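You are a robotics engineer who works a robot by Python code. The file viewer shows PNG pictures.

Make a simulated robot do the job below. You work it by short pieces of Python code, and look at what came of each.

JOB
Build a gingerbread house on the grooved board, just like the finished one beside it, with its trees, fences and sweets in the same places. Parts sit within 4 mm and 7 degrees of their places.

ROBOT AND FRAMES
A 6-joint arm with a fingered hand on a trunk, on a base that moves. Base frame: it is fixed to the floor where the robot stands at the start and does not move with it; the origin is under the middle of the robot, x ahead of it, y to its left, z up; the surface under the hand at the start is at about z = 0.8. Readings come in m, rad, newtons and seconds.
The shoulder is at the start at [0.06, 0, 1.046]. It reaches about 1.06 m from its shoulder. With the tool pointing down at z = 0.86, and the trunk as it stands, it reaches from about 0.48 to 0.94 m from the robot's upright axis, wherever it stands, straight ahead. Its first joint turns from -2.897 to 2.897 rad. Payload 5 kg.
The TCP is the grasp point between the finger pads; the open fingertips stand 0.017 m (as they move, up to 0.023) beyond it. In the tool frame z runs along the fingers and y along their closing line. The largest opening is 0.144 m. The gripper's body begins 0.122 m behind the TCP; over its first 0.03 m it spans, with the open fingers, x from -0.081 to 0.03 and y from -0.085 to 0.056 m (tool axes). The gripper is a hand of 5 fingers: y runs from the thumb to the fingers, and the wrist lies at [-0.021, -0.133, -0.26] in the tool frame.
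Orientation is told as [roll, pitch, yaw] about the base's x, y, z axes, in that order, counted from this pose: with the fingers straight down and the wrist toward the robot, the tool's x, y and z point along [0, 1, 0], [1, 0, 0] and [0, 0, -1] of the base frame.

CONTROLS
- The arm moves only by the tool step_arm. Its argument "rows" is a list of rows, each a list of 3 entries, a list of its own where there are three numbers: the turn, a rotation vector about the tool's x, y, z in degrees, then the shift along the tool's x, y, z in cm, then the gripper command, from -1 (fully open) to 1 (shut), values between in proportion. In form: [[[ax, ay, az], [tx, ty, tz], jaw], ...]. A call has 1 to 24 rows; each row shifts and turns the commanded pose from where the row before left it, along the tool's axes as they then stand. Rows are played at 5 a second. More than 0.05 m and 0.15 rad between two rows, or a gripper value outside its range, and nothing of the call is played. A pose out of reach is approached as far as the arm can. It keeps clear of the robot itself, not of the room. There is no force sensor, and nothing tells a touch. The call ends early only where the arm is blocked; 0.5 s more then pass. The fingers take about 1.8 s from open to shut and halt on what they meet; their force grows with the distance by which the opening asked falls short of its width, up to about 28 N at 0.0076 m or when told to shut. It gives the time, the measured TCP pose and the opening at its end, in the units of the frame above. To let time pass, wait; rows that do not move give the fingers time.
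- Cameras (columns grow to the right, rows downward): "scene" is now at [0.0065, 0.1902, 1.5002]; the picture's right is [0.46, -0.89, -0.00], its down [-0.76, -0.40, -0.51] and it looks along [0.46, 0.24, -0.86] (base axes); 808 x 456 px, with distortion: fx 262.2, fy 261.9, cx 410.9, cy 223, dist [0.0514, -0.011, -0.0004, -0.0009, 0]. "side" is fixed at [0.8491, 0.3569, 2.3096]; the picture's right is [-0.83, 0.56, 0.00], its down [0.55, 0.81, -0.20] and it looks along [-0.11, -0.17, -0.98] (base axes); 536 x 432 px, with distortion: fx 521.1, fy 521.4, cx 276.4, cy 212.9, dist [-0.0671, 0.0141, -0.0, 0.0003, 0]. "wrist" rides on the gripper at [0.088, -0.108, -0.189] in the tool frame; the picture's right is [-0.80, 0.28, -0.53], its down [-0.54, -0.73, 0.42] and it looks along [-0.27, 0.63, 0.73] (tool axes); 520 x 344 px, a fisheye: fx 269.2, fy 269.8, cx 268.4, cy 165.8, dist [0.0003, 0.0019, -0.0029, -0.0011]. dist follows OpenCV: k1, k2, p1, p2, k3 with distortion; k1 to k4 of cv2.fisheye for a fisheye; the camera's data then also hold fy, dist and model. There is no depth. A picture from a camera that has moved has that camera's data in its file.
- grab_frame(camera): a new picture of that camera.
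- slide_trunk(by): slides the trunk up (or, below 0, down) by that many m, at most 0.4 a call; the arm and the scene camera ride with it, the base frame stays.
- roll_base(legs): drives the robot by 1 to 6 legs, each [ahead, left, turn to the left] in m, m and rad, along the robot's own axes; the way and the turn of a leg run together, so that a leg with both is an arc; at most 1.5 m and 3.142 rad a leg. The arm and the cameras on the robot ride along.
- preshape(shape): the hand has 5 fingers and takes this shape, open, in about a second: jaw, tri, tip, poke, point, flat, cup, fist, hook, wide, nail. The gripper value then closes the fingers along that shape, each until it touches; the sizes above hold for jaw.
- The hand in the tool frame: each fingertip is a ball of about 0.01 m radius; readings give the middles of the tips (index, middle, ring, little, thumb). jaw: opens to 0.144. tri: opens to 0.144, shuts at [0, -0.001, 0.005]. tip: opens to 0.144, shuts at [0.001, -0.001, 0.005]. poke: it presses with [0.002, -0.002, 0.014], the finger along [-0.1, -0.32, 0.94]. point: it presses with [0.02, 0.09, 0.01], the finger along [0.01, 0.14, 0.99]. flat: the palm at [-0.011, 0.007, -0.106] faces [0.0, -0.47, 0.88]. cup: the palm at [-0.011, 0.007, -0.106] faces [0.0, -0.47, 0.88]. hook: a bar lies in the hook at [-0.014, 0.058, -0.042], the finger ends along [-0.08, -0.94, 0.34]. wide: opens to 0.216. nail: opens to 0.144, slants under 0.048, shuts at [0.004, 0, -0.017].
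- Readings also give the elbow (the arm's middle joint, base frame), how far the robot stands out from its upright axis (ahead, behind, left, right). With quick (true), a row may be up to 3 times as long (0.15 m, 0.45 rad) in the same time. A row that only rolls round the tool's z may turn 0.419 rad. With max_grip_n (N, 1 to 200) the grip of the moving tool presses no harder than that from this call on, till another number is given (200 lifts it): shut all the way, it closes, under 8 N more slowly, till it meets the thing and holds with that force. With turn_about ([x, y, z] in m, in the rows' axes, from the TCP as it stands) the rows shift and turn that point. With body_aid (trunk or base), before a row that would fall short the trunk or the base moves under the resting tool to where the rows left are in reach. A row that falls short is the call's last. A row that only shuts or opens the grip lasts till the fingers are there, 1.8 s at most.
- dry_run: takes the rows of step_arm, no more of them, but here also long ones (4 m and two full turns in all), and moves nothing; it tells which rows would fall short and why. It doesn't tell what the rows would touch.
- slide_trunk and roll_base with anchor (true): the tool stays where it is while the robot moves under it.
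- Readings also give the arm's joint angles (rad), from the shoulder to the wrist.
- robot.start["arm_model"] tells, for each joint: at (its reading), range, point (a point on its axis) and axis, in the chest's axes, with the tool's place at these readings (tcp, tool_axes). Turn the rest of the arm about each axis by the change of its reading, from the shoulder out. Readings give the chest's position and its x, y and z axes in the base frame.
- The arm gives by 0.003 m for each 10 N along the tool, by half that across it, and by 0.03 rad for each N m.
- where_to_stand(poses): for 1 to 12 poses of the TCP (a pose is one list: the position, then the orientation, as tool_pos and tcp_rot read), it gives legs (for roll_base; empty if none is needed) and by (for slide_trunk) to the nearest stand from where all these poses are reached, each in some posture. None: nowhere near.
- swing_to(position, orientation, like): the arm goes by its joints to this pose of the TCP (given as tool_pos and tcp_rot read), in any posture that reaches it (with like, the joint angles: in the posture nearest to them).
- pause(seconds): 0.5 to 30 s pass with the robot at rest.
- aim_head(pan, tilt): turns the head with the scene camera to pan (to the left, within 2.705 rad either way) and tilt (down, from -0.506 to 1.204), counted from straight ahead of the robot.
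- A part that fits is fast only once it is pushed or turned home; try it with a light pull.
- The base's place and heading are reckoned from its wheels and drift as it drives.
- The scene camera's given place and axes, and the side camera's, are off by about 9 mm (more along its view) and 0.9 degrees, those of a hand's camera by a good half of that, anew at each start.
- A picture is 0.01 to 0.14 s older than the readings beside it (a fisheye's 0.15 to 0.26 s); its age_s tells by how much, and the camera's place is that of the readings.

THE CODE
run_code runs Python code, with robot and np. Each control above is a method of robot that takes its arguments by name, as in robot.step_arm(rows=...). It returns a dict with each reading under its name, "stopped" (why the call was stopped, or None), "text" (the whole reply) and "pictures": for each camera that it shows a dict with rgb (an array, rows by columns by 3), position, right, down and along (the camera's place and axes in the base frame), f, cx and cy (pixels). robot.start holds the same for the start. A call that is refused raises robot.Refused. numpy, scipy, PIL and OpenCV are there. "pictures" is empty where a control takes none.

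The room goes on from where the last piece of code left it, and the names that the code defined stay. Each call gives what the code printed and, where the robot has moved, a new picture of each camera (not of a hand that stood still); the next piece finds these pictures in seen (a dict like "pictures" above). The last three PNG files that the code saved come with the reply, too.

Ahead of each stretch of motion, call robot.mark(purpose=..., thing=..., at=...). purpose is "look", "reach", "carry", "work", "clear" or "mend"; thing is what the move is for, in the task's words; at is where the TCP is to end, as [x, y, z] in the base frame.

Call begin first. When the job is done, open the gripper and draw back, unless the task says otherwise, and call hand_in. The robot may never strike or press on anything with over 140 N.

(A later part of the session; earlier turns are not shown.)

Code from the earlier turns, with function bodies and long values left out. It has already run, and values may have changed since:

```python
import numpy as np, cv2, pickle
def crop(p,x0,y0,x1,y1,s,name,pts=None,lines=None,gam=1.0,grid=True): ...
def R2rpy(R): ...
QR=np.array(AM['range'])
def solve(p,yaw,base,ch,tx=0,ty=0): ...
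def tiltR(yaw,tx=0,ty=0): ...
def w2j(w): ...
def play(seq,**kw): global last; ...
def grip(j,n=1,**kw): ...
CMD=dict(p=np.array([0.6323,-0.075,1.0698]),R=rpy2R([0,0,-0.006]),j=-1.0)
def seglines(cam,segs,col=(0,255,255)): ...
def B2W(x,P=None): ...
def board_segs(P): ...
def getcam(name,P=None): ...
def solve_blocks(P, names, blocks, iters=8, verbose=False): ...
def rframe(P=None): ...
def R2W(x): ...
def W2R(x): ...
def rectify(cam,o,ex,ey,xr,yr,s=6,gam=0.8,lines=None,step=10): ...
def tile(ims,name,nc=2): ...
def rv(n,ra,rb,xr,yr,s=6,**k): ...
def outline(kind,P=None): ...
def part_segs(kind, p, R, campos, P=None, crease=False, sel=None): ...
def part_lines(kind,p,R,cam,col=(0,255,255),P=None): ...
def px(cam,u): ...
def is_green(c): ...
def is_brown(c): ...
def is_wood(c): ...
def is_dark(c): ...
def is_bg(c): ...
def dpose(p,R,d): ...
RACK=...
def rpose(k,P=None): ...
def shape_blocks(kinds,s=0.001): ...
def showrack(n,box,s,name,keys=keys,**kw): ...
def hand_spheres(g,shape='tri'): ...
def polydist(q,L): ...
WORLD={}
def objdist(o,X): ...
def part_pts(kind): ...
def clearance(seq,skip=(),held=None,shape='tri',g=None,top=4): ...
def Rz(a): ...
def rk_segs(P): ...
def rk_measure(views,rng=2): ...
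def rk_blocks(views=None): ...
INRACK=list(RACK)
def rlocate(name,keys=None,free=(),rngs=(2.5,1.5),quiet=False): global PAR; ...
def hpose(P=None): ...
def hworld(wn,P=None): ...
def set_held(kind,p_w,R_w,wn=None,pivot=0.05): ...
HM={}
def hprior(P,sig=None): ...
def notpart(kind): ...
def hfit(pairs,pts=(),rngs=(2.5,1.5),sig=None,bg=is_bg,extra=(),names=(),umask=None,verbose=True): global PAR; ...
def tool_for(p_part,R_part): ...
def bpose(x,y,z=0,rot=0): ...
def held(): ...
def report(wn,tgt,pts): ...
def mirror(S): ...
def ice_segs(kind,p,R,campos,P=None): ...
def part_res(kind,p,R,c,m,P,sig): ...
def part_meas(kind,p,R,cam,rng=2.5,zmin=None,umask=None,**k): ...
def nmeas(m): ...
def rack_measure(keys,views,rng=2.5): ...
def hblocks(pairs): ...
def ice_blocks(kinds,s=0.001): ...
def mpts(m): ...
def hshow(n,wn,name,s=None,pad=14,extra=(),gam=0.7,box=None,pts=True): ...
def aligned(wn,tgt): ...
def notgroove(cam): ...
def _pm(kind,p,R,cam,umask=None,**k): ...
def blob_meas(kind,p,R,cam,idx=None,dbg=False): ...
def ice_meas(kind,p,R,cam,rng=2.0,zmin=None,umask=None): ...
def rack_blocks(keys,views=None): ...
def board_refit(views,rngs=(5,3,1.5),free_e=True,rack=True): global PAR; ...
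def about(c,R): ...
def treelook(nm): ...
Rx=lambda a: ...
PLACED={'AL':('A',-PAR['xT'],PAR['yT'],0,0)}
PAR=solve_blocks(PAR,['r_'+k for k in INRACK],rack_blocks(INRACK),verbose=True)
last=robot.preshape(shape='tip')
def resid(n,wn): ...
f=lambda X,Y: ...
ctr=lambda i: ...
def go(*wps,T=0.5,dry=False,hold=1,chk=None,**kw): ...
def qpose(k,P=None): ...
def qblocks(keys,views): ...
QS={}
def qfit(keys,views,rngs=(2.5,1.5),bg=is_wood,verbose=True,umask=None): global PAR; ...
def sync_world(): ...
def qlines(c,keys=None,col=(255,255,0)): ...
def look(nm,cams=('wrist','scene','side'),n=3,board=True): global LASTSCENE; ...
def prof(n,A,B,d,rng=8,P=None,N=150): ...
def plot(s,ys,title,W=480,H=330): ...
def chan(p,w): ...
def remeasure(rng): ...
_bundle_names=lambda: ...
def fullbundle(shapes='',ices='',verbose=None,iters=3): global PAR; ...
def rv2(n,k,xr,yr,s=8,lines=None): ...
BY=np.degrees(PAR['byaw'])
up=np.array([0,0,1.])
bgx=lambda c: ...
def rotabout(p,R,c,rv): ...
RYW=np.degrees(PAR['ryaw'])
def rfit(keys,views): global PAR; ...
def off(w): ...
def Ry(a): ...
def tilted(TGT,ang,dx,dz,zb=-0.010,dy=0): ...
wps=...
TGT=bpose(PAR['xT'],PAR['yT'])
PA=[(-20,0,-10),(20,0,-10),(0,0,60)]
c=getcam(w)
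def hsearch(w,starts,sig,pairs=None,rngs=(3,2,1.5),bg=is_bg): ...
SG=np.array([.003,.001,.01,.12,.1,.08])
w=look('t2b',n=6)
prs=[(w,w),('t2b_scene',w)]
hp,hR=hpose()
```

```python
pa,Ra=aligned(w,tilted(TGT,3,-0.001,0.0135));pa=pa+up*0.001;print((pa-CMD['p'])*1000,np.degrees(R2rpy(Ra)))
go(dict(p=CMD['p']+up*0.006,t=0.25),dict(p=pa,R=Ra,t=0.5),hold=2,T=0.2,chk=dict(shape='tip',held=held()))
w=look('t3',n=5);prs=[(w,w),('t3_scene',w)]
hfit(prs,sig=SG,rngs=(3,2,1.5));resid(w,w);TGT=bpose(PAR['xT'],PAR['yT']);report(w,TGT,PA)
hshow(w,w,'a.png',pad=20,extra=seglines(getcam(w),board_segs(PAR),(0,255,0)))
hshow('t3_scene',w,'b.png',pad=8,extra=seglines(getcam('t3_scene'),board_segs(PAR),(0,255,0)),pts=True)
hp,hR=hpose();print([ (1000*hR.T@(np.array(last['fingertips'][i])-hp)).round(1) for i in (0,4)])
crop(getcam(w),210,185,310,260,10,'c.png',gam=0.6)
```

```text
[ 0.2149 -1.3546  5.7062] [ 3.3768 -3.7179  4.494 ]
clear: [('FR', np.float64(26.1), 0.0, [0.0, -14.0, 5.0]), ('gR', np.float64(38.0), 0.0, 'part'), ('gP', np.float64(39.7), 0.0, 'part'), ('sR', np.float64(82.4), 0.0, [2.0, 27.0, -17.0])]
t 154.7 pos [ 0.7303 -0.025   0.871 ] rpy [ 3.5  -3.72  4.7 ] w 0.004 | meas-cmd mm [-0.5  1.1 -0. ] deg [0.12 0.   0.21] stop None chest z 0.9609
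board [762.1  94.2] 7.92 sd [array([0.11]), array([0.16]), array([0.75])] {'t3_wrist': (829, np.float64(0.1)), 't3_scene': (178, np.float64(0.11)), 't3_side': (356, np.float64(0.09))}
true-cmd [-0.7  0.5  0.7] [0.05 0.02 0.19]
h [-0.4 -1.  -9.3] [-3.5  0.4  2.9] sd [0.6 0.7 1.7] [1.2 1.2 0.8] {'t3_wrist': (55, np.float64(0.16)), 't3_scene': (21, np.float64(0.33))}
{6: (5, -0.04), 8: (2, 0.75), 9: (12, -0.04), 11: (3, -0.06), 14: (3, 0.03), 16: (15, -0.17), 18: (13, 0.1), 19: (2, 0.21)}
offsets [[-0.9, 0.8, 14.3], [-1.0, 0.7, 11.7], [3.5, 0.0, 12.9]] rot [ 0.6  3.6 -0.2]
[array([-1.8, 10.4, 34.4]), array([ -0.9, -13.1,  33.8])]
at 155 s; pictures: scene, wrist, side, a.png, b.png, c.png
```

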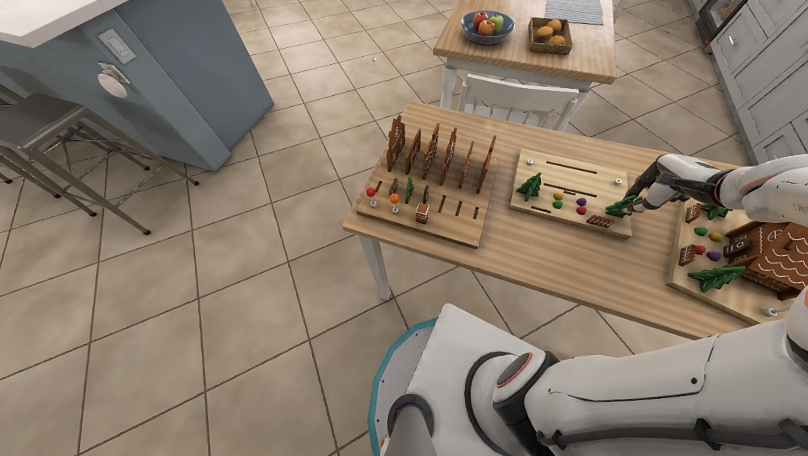

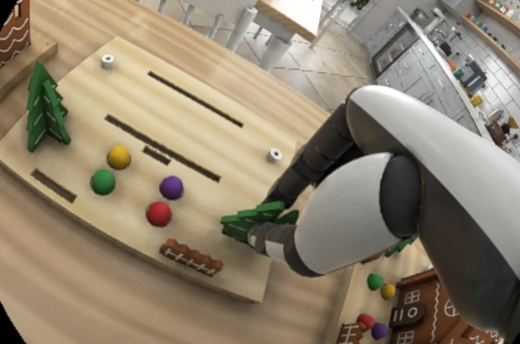

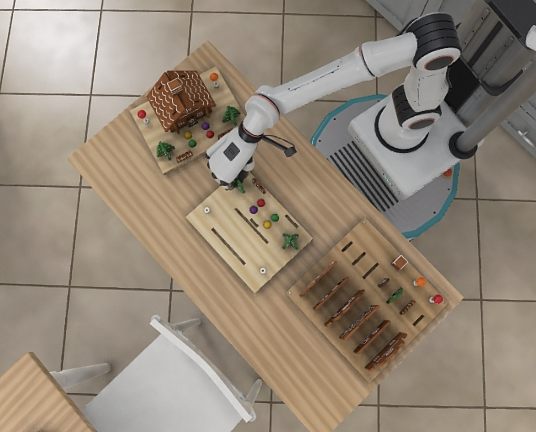

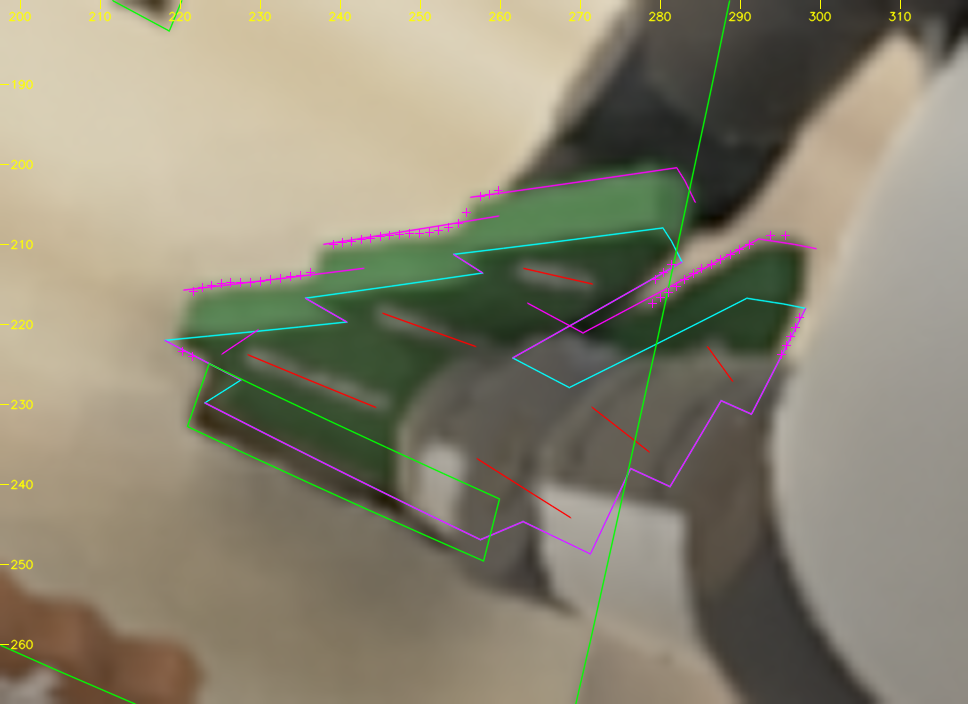

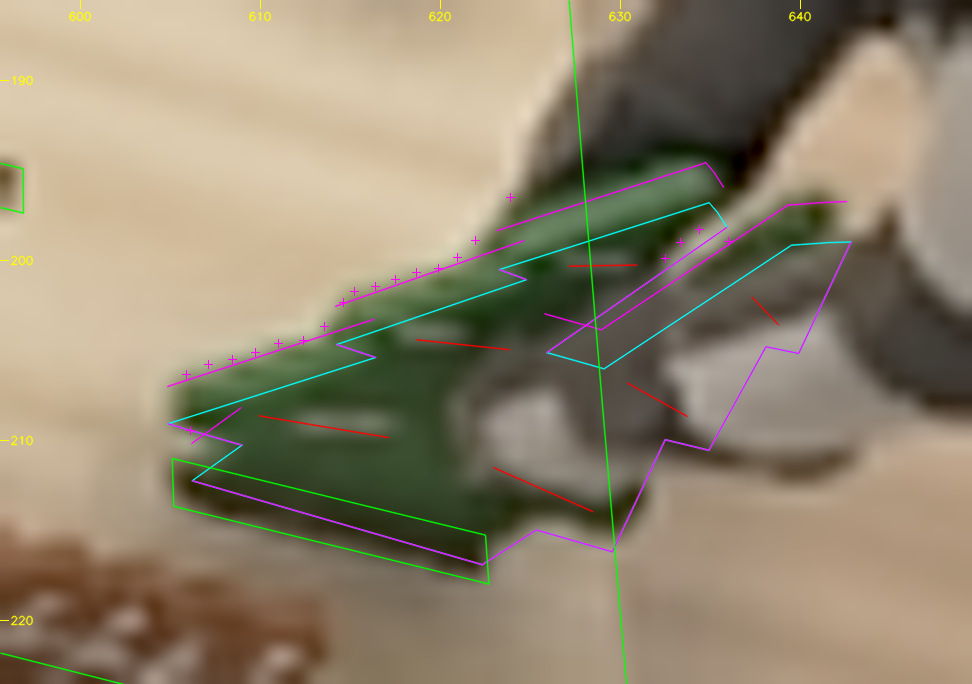

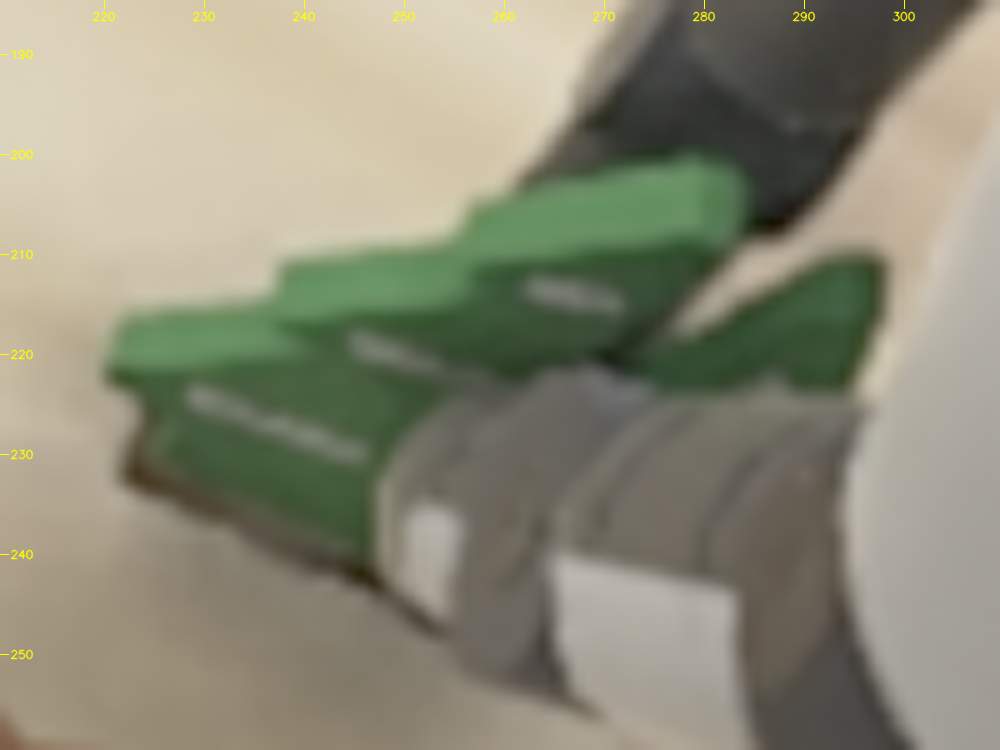

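```python
def cmd_for(w,T): return aligned(w,T)
a1=aligned(w,tilted(TGT,3.6,-0.0007,0.0095,dy=0.0003));a2=aligned(w,tilted(TGT,3.6,0.0009,0.0088,dy=0.0003));a3=aligned(w,tilted(TGT,2,0.0006,0.0045,dy=0.0003))
for a in (a1,a2,a3): print(((a[0]-CMD['p'])*1000).round(1))
go(dict(p=a1[0],R=a1[1],t=0.3),dict(p=a2[0],R=a2[1],t=0.3),dict(p=a3[0],R=a3[1],t=0.4),hold=2,T=0.1)
w=look('t4',n=4);prs=[(w,w),('t4_scene',w)]
hfit(prs,sig=SG,rngs=(3,2,1.5));TGT=bpose(PAR['xT'],PAR['yT']);report(w,TGT,PA)
hshow(w,w,'a.png',pad=20,extra=seglines(getcam(w),board_segs(PAR),(0,255,0)))
```

```text
[ 0.1 -0.2 -3.5]
[ 0.3 -1.8 -4.2]
[ 0.1 -0.1 -8.5]
t 156.4 pos [ 0.7304 -0.0258  0.8628] rpy [ 1.78 -3.04  4.81] w 0.004 | meas-cmd mm [-0.4  0.4  0.2] deg [0.06 0.18 0.03] stop None chest z 0.9609
board [762.   94.1] 7.96 sd [array([0.11]), array([0.16]), array([0.82])] {'t4_wrist': (844, np.float64(0.1)), 't4_scene': (174, np.float64(0.12)), 't4_side': (365, np.float64(0.08))}
true-cmd [-0.   1.   0.8] [0.03 0.08 0.07]
h [  0.   -0.1 -10.2] [-5.5  1.   2.7] sd [0.5 0.6 1.7] [1.2 1.1 0.9] {'t4_wrist': (58, np.float64(0.16)), 't4_scene': (17, np.float64(0.17))}
offsets [[0.1, 0.8, 4.8], [0.1, 0.5, 3.0], [3.3, 3.2, 3.8]] rot [-2.1  2.6 -0.3]
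at 156 s; pictures: scene, wrist, side, a.png
```

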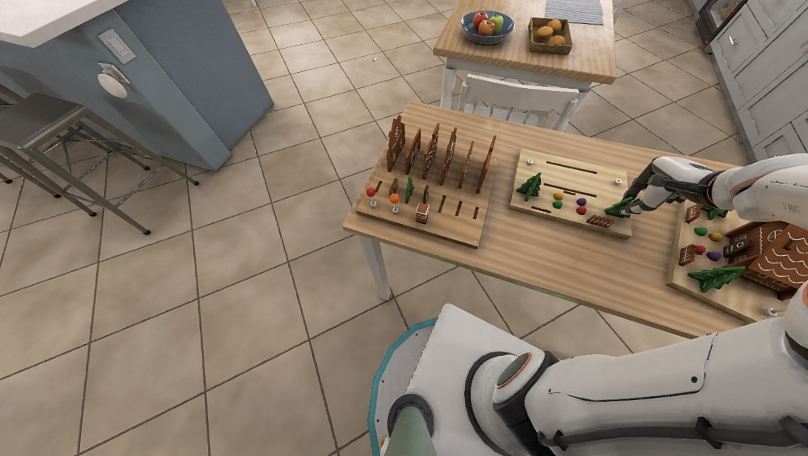

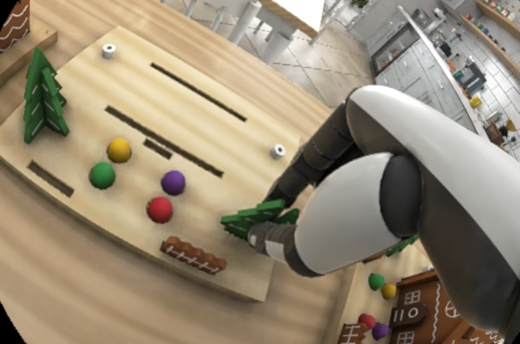

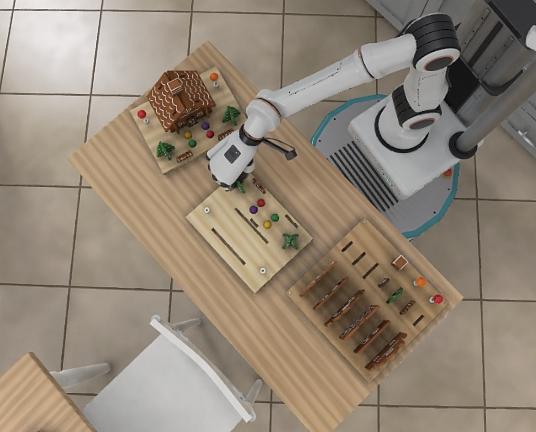

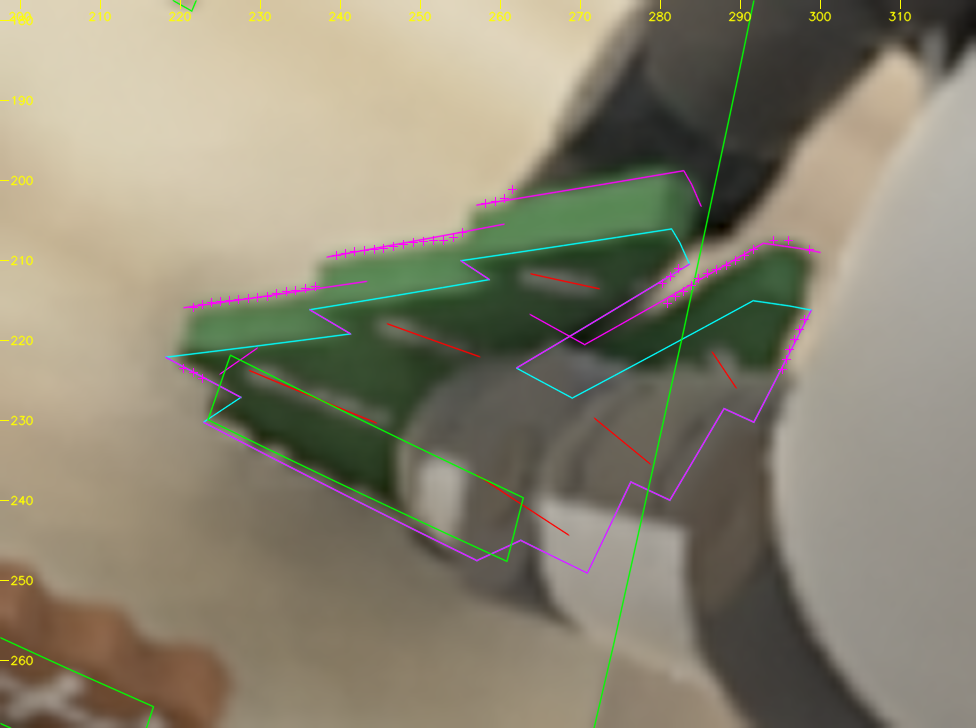

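```python
pa,Ra=aligned(w,tilted(TGT,0,0,-0.0012,dy=0.0004));print((pa-CMD['p'])*1000)
go(dict(p=pa,R=Ra,t=0.5),hold=1,T=0.1)
robot.mark(purpose='clear',thing='tree (lower half)',at=[float(x) for x in CMD['p']+up*0.06])
p0=CMD['p'].copy()
play([(p0+up*0.0004*k,CMD['R'],w2j(x)) for k,x in enumerate((0.008,0.012,0.017,0.021,0.021))])
w=look('t5',n=4);print(last['fingertips'])
PLACED['AR']=('A',PAR['xT'],PAR['yT'],0,0);QS['AR']=np.array([.001,.0007,.001,.08,.01,.02])
qfit(['AR'],[w,'t5_scene'],rngs=(3,2,1.5),bg=is_bg)
c=getcam(w);crop(c,205,175,320,265,9,'a.png',lines=qlines(c,['AR']),gam=0.65)
```

```text
[-2.3783  2.0408 -5.0364]
t 157.5 pos [ 0.7271 -0.024   0.8585] rpy [-0.69 -5.33  5.27] w 0.0041 | meas-cmd mm [-1.4  0.2  0.9] deg [ 0.06  0.12 -0.03] stop None chest z 0.9609
t 159.5 pos [ 0.7276 -0.0239  0.8585] rpy [-0.69 -5.33  5.27] w 0.0218 | meas-cmd mm [-0.9  0.3 -0.7] deg [ 0.06  0.12 -0.03] stop None chest z 0.9609
board [762.1  94.1] 7.91 sd [array([0.11]), array([0.18]), array([0.92])] {'t5_wrist': (807, np.float64(0.09)), 't5_scene': (167, np.float64(0.13)), 't5_side': (362, np.float64(0.08))}
true-cmd [-0.5  0.7 -0.9] [-0.05  0.13  0.01]
[[0.0013, 0.0196, 0.0049], [-0.0135, -0.0051, -0.0667], [-0.0351, -0.0097, -0.0791], [-0.0518, -0.0125, -0.0892], [-0.0002, -0.0218, 0.0038]]
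AR [0.2 0.5 0.4] [-0.6  0.3 -0.9] sd [0.5 0.5 0.7] [0.6 0.5 0.6] {'t5_wrist': 84, 't5_scene': 30}
at 160 s; pictures: scene, wrist, side, a.png
```

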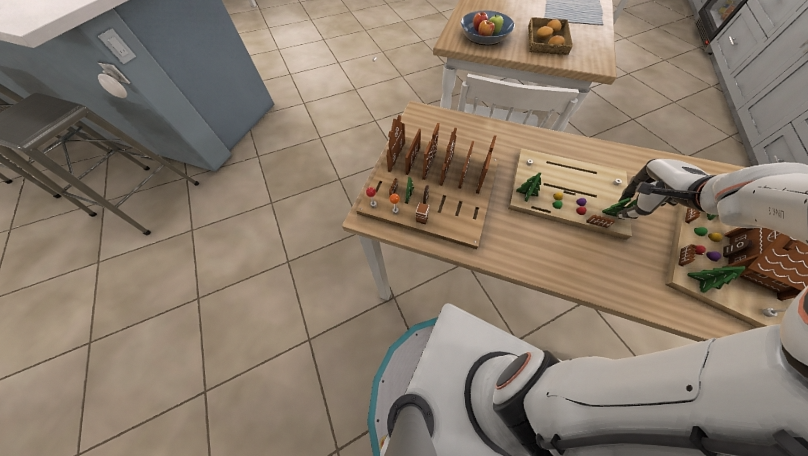

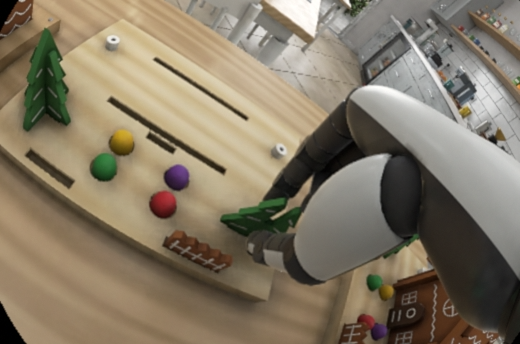

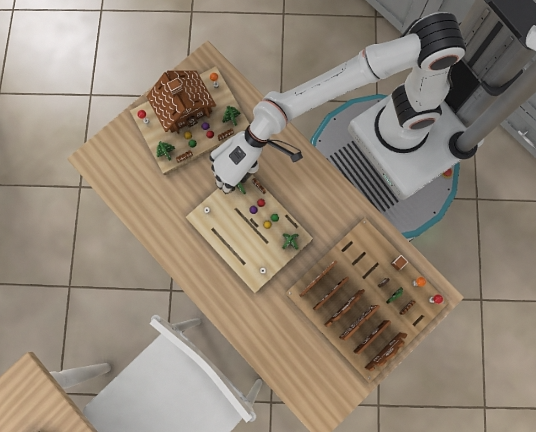

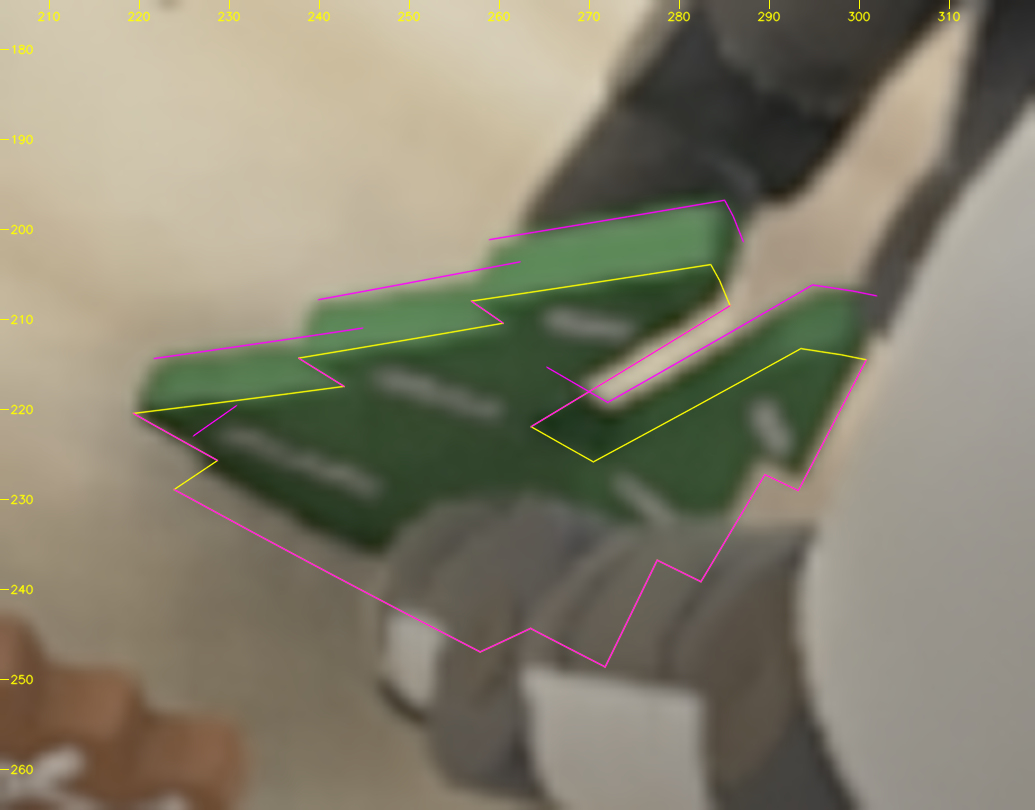

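```python
print(QR)
pR=B2W([PAR['xT'],PAR['yT'],0.085])
for yaw in (BY+90,BY-90):
    for dz in (0,0.08):
        q,e,sv=solve(pR+[0,0,dz],yaw,last['chest position'][:2],last['chest position'][2]);print(yaw,dz,q.round(2),round(e,4),round(sv,3))
pT,RT=rpose('T3')
for yaw in (RYW+90,RYW-90):
    q,e,sv=solve(pT+[0,0,0.06],yaw,last['chest position'][:2],last['chest position'][2]);print(yaw,q.round(2),round(e,4),round(sv,3))
print(last['chest position'],last['chest axes'],last['joint angles']);print(WORLD['model'],WORLD['mtreeL'])
```

```text
[[-2.8623  2.8623]
 [-1.4661  2.0595]
 [ 0.      0.    ]
 [ 0.0349  2.5656]
 [-2.8623  2.8623]
 [-2.8623  2.8623]
 [-3.002   3.002 ]]
97.9021047785548 0 [ 0.42  0.54  0.    1.32 -0.14  2.02 -2.86] 0.0 0.092
97.9021047785548 0.08 [ 0.42  0.51  0.    1.16 -0.27  2.27 -2.91] 0.0 0.078
-82.0978952214452 0 [-0.01  0.17  0.    1.83 -1.1   1.36  1.37] 0.0 0.116
-82.0978952214452 0.08 [-0.01  0.12  0.    1.7  -1.12  1.55  1.17] 0.0 0.111
98.17667809476438 [-0.61  0.14  0.    1.94  0.48  1.05 -1.83] 0.0 0.114
-81.82332190523562 [-1.05  0.51  0.    1.42 -1.13  2.14  1.78] 0.0 0.084
[0.1411, 0.0992, 0.9609] [[1.0, -0.0054, -0.0007], [0.0054, 1.0, -0.0001], [0.0007, 0.0001, 1.0]] [0.391, 0.026, 0.0, 2.169, 0.771, 0.471, -1.349]
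('box', array([ 0.727, -0.33 ,  0.91 ]), array([[ 0.9972,  0.075 ,  0.    ],
       [-0.075 ,  0.9972, -0.    ],
       [-0.    ,  0.    ,  1.    ]]), array([0.08 , 0.07 , 0.095])) ('box', array([ 0.843, -0.24 ,  0.865]), array([[ 0.9972,  0.075 ,  0.    ],
       [-0.075 ,  0.9972, -0.    ],
       [-0.    ,  0.    ,  1.    ]]), array([0.03 , 0.03 , 0.045]))
at 160 s; pictures: none, as the robot has not moved
```

```python
sync_world()
pT,RT=rpose('T3');Rg=tiltR(RYW+90);pg=pT+up*0.060+Rg@np.array([0.0005,0.0010,0])
p0=CMD['p'].copy()
go(dict(p=p0+up*0.055,v=0.12),hold=0,T=0.3,chk=dict(shape='tip'))
robot.mark(purpose='reach',thing='tree (upper half)',at=[float(x) for x in pg])
go(dict(p=p0+up*0.085+[-0.02,0.04,0],R=tiltR(15)),dict(p=[0.62,0.24,0.955],R=tiltR(65),j=w2j(0.018)),dict(p=pg+up*0.07+[0,-0.02,0],R=Rg),dict(p=pg+up*0.04,v=0.1),hold=2,chk=dict(shape='tip'))
w=look('u0',board=False);rfit(['T3'],[w])
c=getcam(w);crop(c,130,100,400,320,4,'a.png',lines=sum([part_lines(RACK[k][0],*rpose(k),c) for k in ('F2','T3','Dr')],[]),gam=0.8)
```

```text
clear: [('AR', np.float64(6.4), 0.0, [0.0, -22.0, 5.0]), ('FR', np.float64(15.6), 0.0, [0.0, -25.0, -1.0]), ('gR', np.float64(64.6), 0.0, [0.0, -22.0, 5.0]), ('gP', np.float64(68.0), 0.0, [2.0, 20.0, 5.0])]
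t 160.6 pos [ 0.7267 -0.0238  0.9131] rpy [-0.69 -5.39  5.27] w 0.0218 | meas-cmd mm [-1.8  0.4 -1.1] deg [ 0.06  0.06 -0.03] stop None chest z 0.9609
clear: [('T3', np.float64(13.5), 17.5, [0.0, -20.0, 5.0]), ('AR', np.float64(17.8), 0.0, [0.0, -21.0, 5.0]), ('R1', np.float64(33.4), 10.0, [2.0, 18.0, 5.0]), ('Dr', np.float64(39.4), 17.5, [0.0, -20.0, 5.0])]
t 165.2 pos [0.5397 0.496  0.9198] rpy [ 0.    0.11 98.38] w 0.0175 | meas-cmd mm [-2.7  0.5  0.1] deg [-0.11 -0.02  0.2 ] stop None chest z 0.9609
true-cmd [-1.5  1.  -0.1] [-0.12  0.02  0.05]
T3 [-0.   0.1  0. ] [ 0.1  0.  -0. ] sd [1.3 0.8 0.4] {'u0_wrist': 9}
at 165 s; pictures: scene, wrist, side, a.png
```

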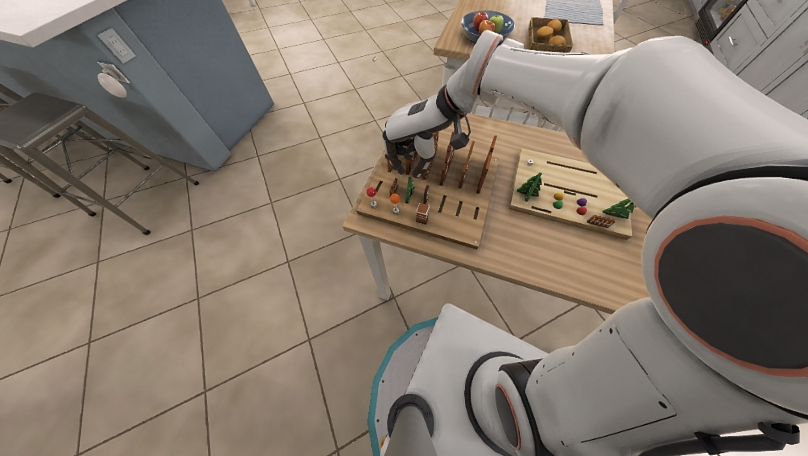

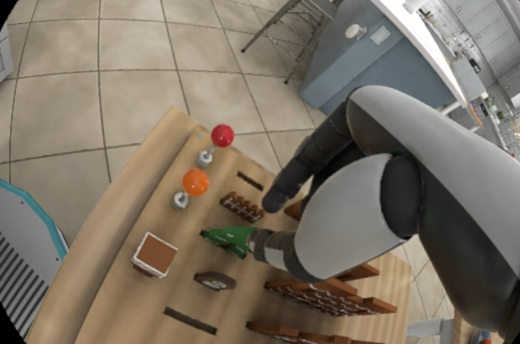

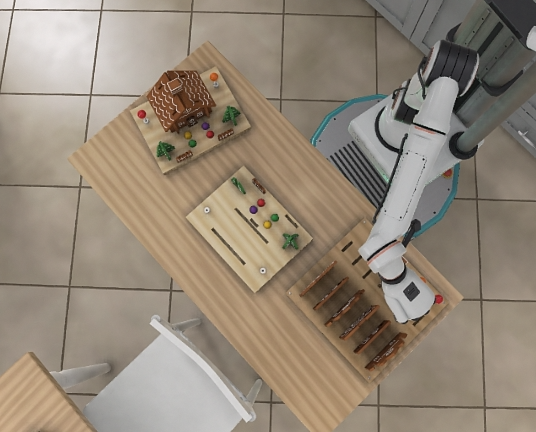

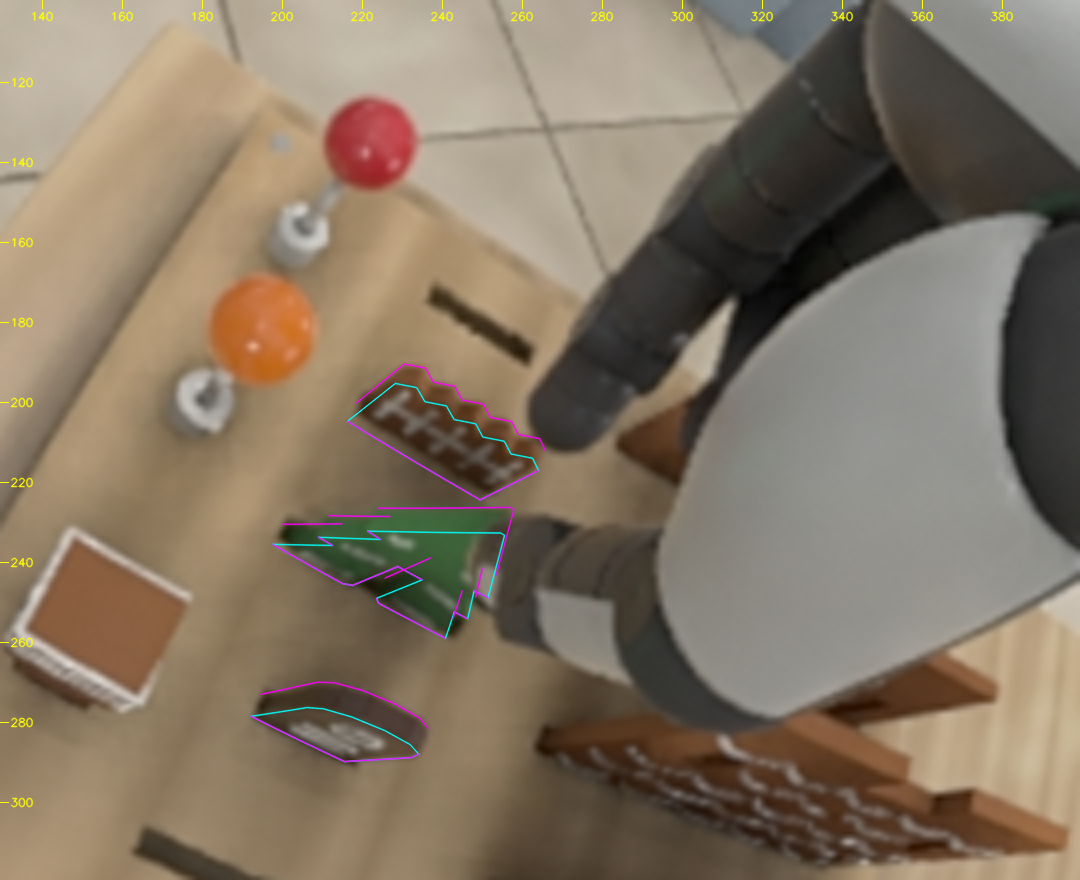

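```python
PAR=solve_blocks(PAR,['r_T3'],rack_blocks(['T3']),verbose=True)
pT,RT=rpose('T3');pg=pT+up*0.060+Rg@np.array([-0.0003,0.0014,0])-off(w)*[1,1,0]
go(dict(p=pg,v=0.08),chk=dict(shape='tip',skip=('T3',)),hold=0)
r=grip(1.0,max_grip_n=6);print(r['fingertips'])
w=look('u1',cams=('wrist',),board=False)
set_held('B',*rpose('T3'),wn=w,pivot=0.055);print(hpose()[0])
hfit([(w,w)],sig=np.array([.001,.001,.0003,.04,.02,.04]))
hshow(w,w,'a.png',pad=25)
```

```text
r_T3 [-0.52  0.22  0.22  8.12  1.19  7.23] +- [0.09 0.17 0.11 2.8  1.94 5.3 ]
clear: [('Dr', np.float64(11.4), 5.5, [0.0, -27.0, -6.0]), ('F2', np.float64(25.8), 5.5, [2.0, 18.0, 5.0]), ('R2', np.float64(26.5), 5.5, [-57.0, -1.0, -73.0]), ('lolO', np.float64(44.8), 3.5, [2.0, 18.0, 5.0])]
t 166.7 pos [0.5438 0.4953 0.8786] rpy [ 0.11  0.23 98.38] w 0.0175 | meas-cmd mm [-0.8  0.2 -1.1] deg [-0.24  0.08  0.2 ] stop None chest z 0.9609
t 167.8 pos [0.5438 0.4954 0.8789] rpy [ 0.11  0.11 98.26] w 0.0043 | meas-cmd mm [-0.8  0.3 -0.8] deg [-0.13  0.1   0.09] stop None chest z 0.9608
[[0.0022, 0.0115, 0.0057], [-0.0113, -0.0051, -0.0705], [-0.0363, -0.0102, -0.0823], [-0.0516, -0.0108, -0.0908], [0.0005, -0.013, 0.0037]]
true-cmd [-0.5  0.7 -0.1] [-0.12  0.07  0.04]
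[ 0.0011 -0.0009  0.0599]
h [ 0.6 -0.2 -0. ] [ 1.1 -1.6 -1.7] sd [0.5 0.3 0.3] [0.8 0.5 0.6] {'u1_wrist': (21, np.float64(0.11))}
at 168 s; pictures: scene, wrist, side, a.png
```

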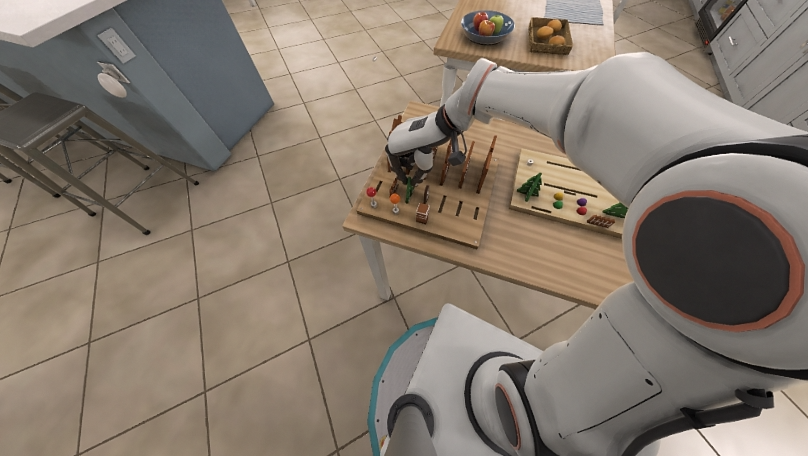

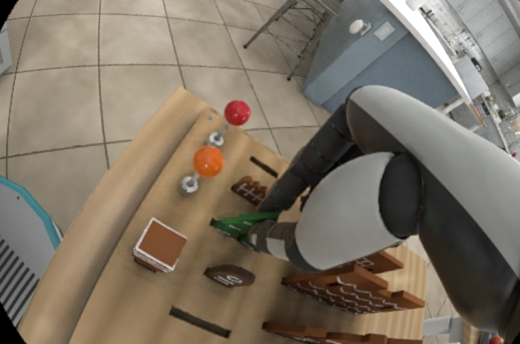

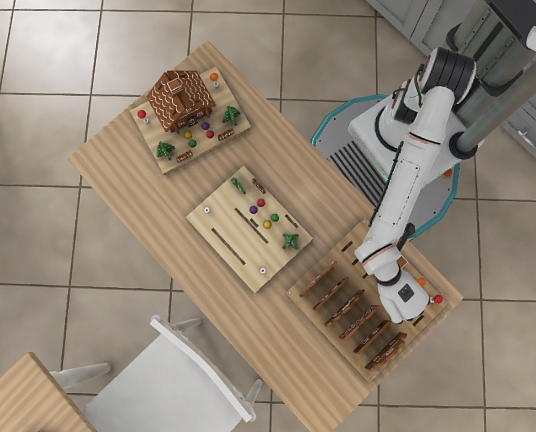

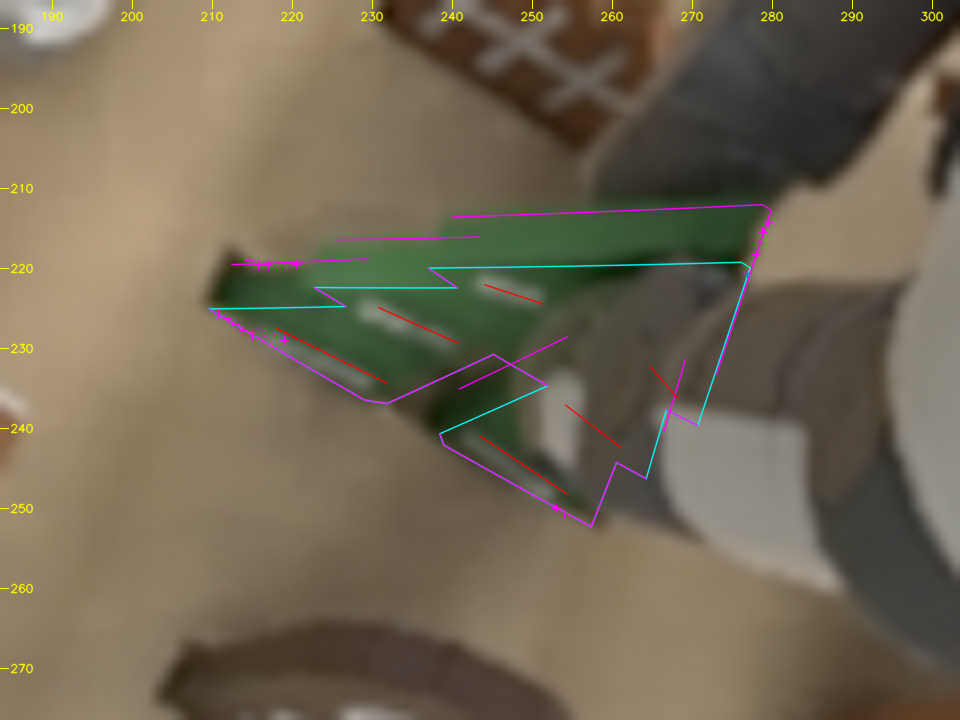

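```python
INRACK.remove('T3');del WORLD['T3']
set_held('B',*rpose('T3'),wn=w,pivot=0.055)
TGT=bpose(PAR['xT'],PAR['yT'],0.010,90)
ph,Rh=tool_for(TGT[0]+up*0.080,TGT[1]);print(ph,np.degrees(R2rpy(Rh)))
p0=CMD['p'].copy()
wps=[dict(p=p0+up*0.016,v=0.05),dict(p=p0+up*0.085,v=0.15),dict(p=[0.60,0.25,0.985]),dict(p=ph+up*0.015,R=Rh),dict(p=ph,v=0.06)]
seq=go(*wps,dry=True,chk=dict(shape='tip',held=held(),top=6))
robot.mark(purpose='carry',thing='tree (upper half)',at=[float(x) for x in tool_for(TGT[0]+up*0.015,TGT[1])[0]])
go(*wps,hold=2,chk=dict(shape='tip',held=held()))
w=look('u2',n=4);prs=[(w,w),('u2_scene',w)]
SG1=np.array([.002,.001,.001,.08,.06,.08])
hfit([(w,w)],sig=SG1,rngs=(3,2,1.5));resid(w,w)
qfit(['AR'],[w,'u2_scene','u2_side'],rngs=(2,1.5),bg=is_bg)
TGT=bpose(PAR['xT'],PAR['yT'],0.010,90);PB=[(-30,0,-10),(30,0,-10),(0,0,25),(0,0,70)];report(w,TGT,PB)
hshow(w,w,'a.png',pad=30,extra=qlines(getcam(w),['AR']))
hshow('u2_scene',w,'b.png',pad=25,extra=qlines(getcam('u2_scene'),['AR']),pts=False)
```

```text
[ 0.7289 -0.0223  0.9696] [ 0.0181  0.5724 97.5346]
clear: [('AR', np.float64(11.3), 20.5, 'part'), ('Dr', np.float64(16.3), 0.0, [0.0, -22.0, -6.0]), ('R1', np.float64(20.3), 9.5, 'part'), ('R2', np.float64(27.3), 0.0, [-57.0, -1.0, -73.0]), ('G1', np.float64(28.0), 6.5, 'part'), ('lolO', np.float64(30.1), 4.0, 'part')]
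{'n': 21, 'err': np.float64(0.0), 'sv': np.float64(0.081), 'dq': np.float64(0.12), 'q': array([ 0.41,  0.52,  0.  ,  1.19, -0.24,  2.21, -2.88])}
clear: [('AR', np.float64(11.3), 20.5, 'part'), ('Dr', np.float64(16.3), 0.0, [0.0, -22.0, -6.0]), ('R1', np.float64(20.3), 9.5, 'part'), ('R2', np.float64(27.3), 0.0, [-57.0, -1.0, -73.0])]
t 173.4 pos [ 0.7279 -0.0216  0.9702] rpy [ 0.06  0.46 97.63] w 0.0007 | meas-cmd mm [-1.   0.7  0.6] deg [0.11 0.05 0.1 ] stop None chest z 0.9614
board [762.1  94.2] 7.88 sd [array([0.11]), array([0.17]), array([0.75])] {'u2_wrist': (375, np.float64(0.12)), 'u2_scene': (183, np.float64(0.13)), 'u2_side': (347, np.float64(0.09))}
true-cmd [-0.1 -0.7  0.7] [0.12 0.03 0.07]
h [-0.3  0.2  0.2] [-2.7 -0.3  1.4] sd [0.3 0.4 0.8] [0.2 0.3 0.4] {'u2_wrist': (80, np.float64(0.15))}
{0: (7, -0.18), 1: (1, 0.04), 2: (15, 0.01), 3: (2, 0.33), 7: (1, 1.09), 9: (13, -0.04), 11: (12, -0.06), 13: (11, -0.03), 14: (3, 0.17), 15: (1, -0.03), 16: (12, -0.21), 17: (2, -1.14)}
[5] [[-0.04, -0.28]]
AR [-0.1  0.3  1.1] [ 0.2 -0.2 -0.2] sd [0.4 0.3 0.6] [0.4 0.4 0.6] {'u2_wrist': 34, 'u2_scene': 45, 'u2_side': 4}
offsets [[-0.1, -4.3, 80.8], [-0.2, -2.7, 81.0], [-0.3, -1.9, 80.9], [-0.5, 0.1, 80.9]] rot [-2.5 -0.2  1.5]
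at 173 s; pictures: scene, wrist, side, a.png, b.png
```

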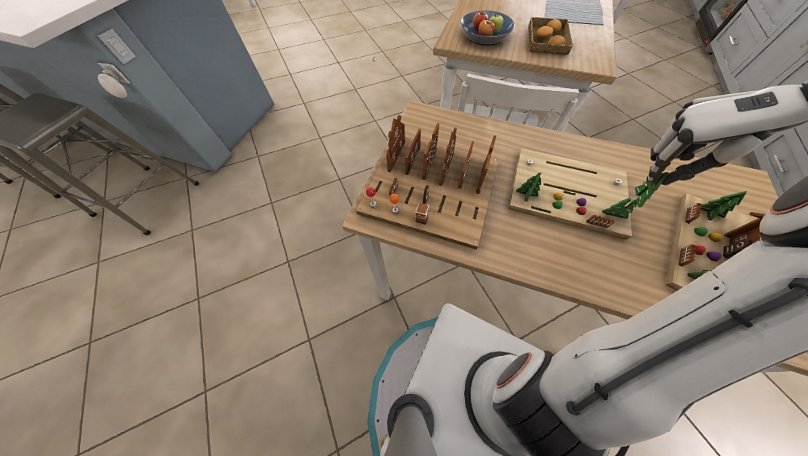

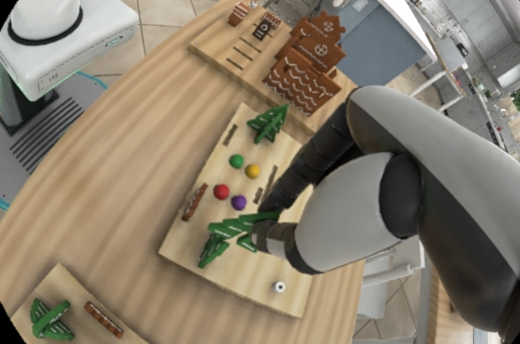

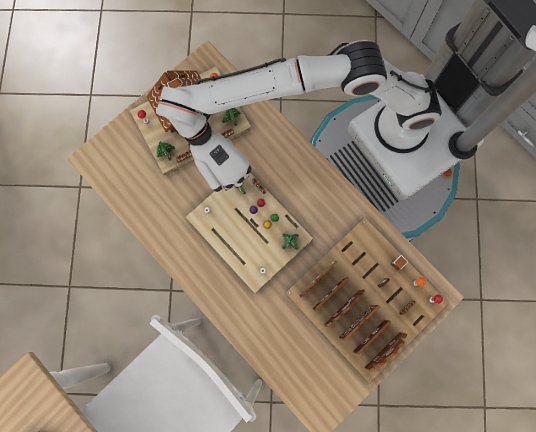

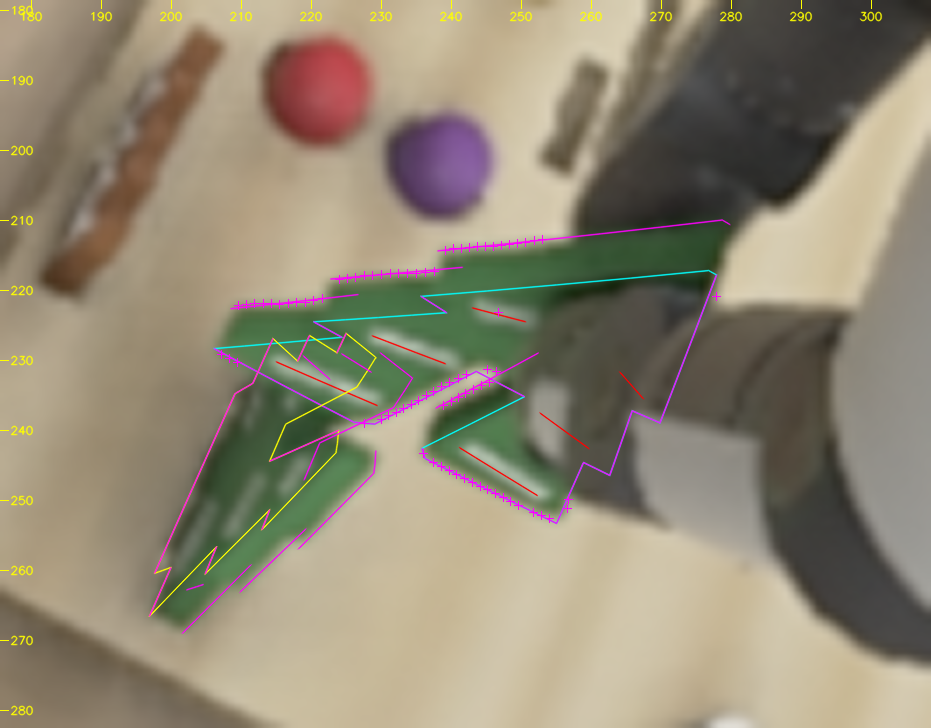

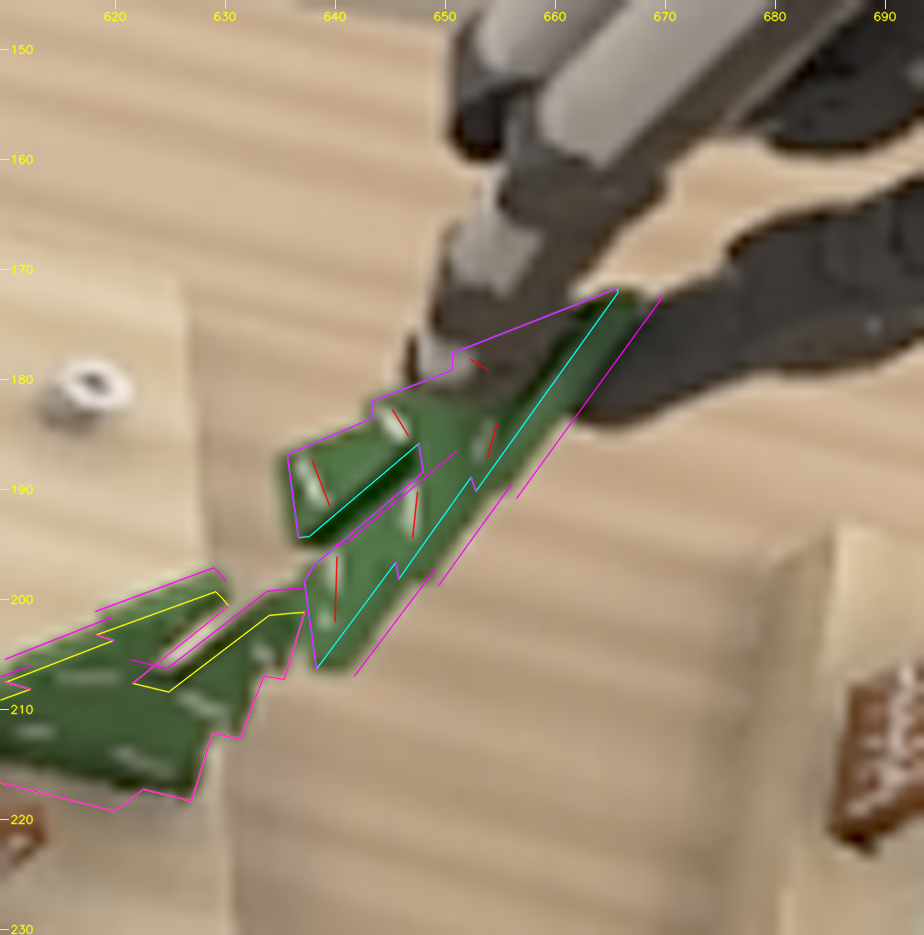

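```python
hfit(prs,sig=SG1,rngs=(1.5,));report(w,TGT,PB);print(PAR['sh_B']*1000,PAR['sh_A']*1000)
def Btgt(dz):
    pA,RA=qpose('AR');pA=pA.copy();pA[2]=PAR['bz'];ax=pA+RA[:,2]*0.06   # aim at the slot of the lower half
    T=bpose(0,0,0,90);return np.array([ax[0],ax[1],PAR['bz']+0.010+dz]),T[1]
pa,Ra=aligned(w,Btgt(0.0715));print((pa-CMD['p'])*1000,np.degrees(R2rpy(Ra)))
go(dict(p=pa,R=Ra,t=0.5),hold=2,T=0.2)
w=look('u3',n=5);prs=[(w,w),('u3_scene',w)]
hfit([(w,w)],sig=SG1,rngs=(2,1.5));report(w,Btgt(0),PB)
hfit(prs,sig=SG1,rngs=(2,1.5));report(w,Btgt(0),PB)
qfit(['AR'],[w,'u3_scene','u2_wrist','u2_scene','u0_scene','u0_side'],rngs=(2,1.5),bg=is_bg);report(w,Btgt(0),PB)
hshow(w,w,'a.png',pad=30,extra=qlines(getcam(w),['AR']))
hshow('u3_scene',w,'b.png',pad=20,extra=qlines(getcam('u3_scene'),['AR']),pts=False)
```

```text
h [ 0.2  1.  -1.3] [-2.8 -0.2  1.4] sd [0.1 0.1 0.3] [0.2 0.2 0.3] {'u2_wrist': (80, np.float64(0.12)), 'u2_scene': (38, np.float64(0.09))}
offsets [[0.3, -3.6, 79.4], [0.3, -2.1, 79.6], [0.2, -1.2, 79.4], [0.0, 0.9, 79.4]] rot [-2.7 -0.2  1.5]
[  3.8655  24.7583   4.1063  -7.0007   6.2    -10.      30.0396  -9.9835  19.8804  14.5102  24.3872  14.5902  14.4658  35.7979  18.6119  36.3835   0.5553
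  75.0448] [ 20.     -10.      20.       0.      30.2      0.      18.976   24.1862  24.3874  24.5285  15.173   45.9929  18.9565  46.4148   8.6858  67.8248   6.8016
  66.6557   3.9707  64.5483   3.6982  33.9895]
[ 0.1593 -0.2093 -7.9004] [ 0.2572 -2.0981 96.0576]
t 174.7 pos [ 0.7284 -0.0222  0.9637] rpy [ 0.4  -2.06 96.03] w 0.0007 | meas-cmd mm [-0.7  0.3  2. ] deg [-0.05  0.14 -0.02] stop None chest z 0.9614
board [762.1  94.1] 7.88 sd [array([0.11]), array([0.17]), array([0.75])] {'u3_wrist': (381, np.float64(0.11)), 'u3_scene': (183, np.float64(0.12)), 'u3_side': (353, np.float64(0.09))}
true-cmd [-0.6 -0.2  0.8] [-0.06  0.15 -0.08]
h [-0.2  0.3  0.3] [-2.8 -0.2  1.4] sd [0.3 0.3 0.8] [0.2 0.3 0.3] {'u3_wrist': (80, np.float64(0.11))}
offsets [[-1.0, -0.2, 73.3], [-1.0, -0.3, 73.1], [-0.9, -0.2, 73.2], [-0.8, -0.1, 73.2]] rot [-0.1  0.2 -0.1]
h [ 0.   0.6 -0.2] [-2.8 -0.   1.6] sd [0.1 0.1 0.2] [0.2 0.3 0.3] {'u3_wrist': (79, np.float64(0.13)), 'u3_scene': (38, np.float64(0.11))}
offsets [[-1.0, -0.1, 72.8], [-1.0, 0.0, 72.5], [-0.8, 0.1, 72.7], [-0.6, 0.2, 72.7]] rot [-0.2  0.3  0.1]
AR [-0.2  0.4  1.5] [ 0.4 -0.2 -0.2] sd [0.3 0.2 0.4] [0.3 0.3 0.5] {'u2_wrist': 35, 'u2_scene': 45, 'u3_wrist': 41, 'u3_scene': 42, 'u0_scene': 37, 'u0_side': 15}
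offsets [[-0.9, -0.2, 72.8], [-0.9, -0.1, 72.5], [-0.7, -0.0, 72.7], [-0.4, 0.1, 72.7]] rot [-0.2  0.3  0.1]
at 175 s; pictures: scene, wrist, side, a.png, b.png
```

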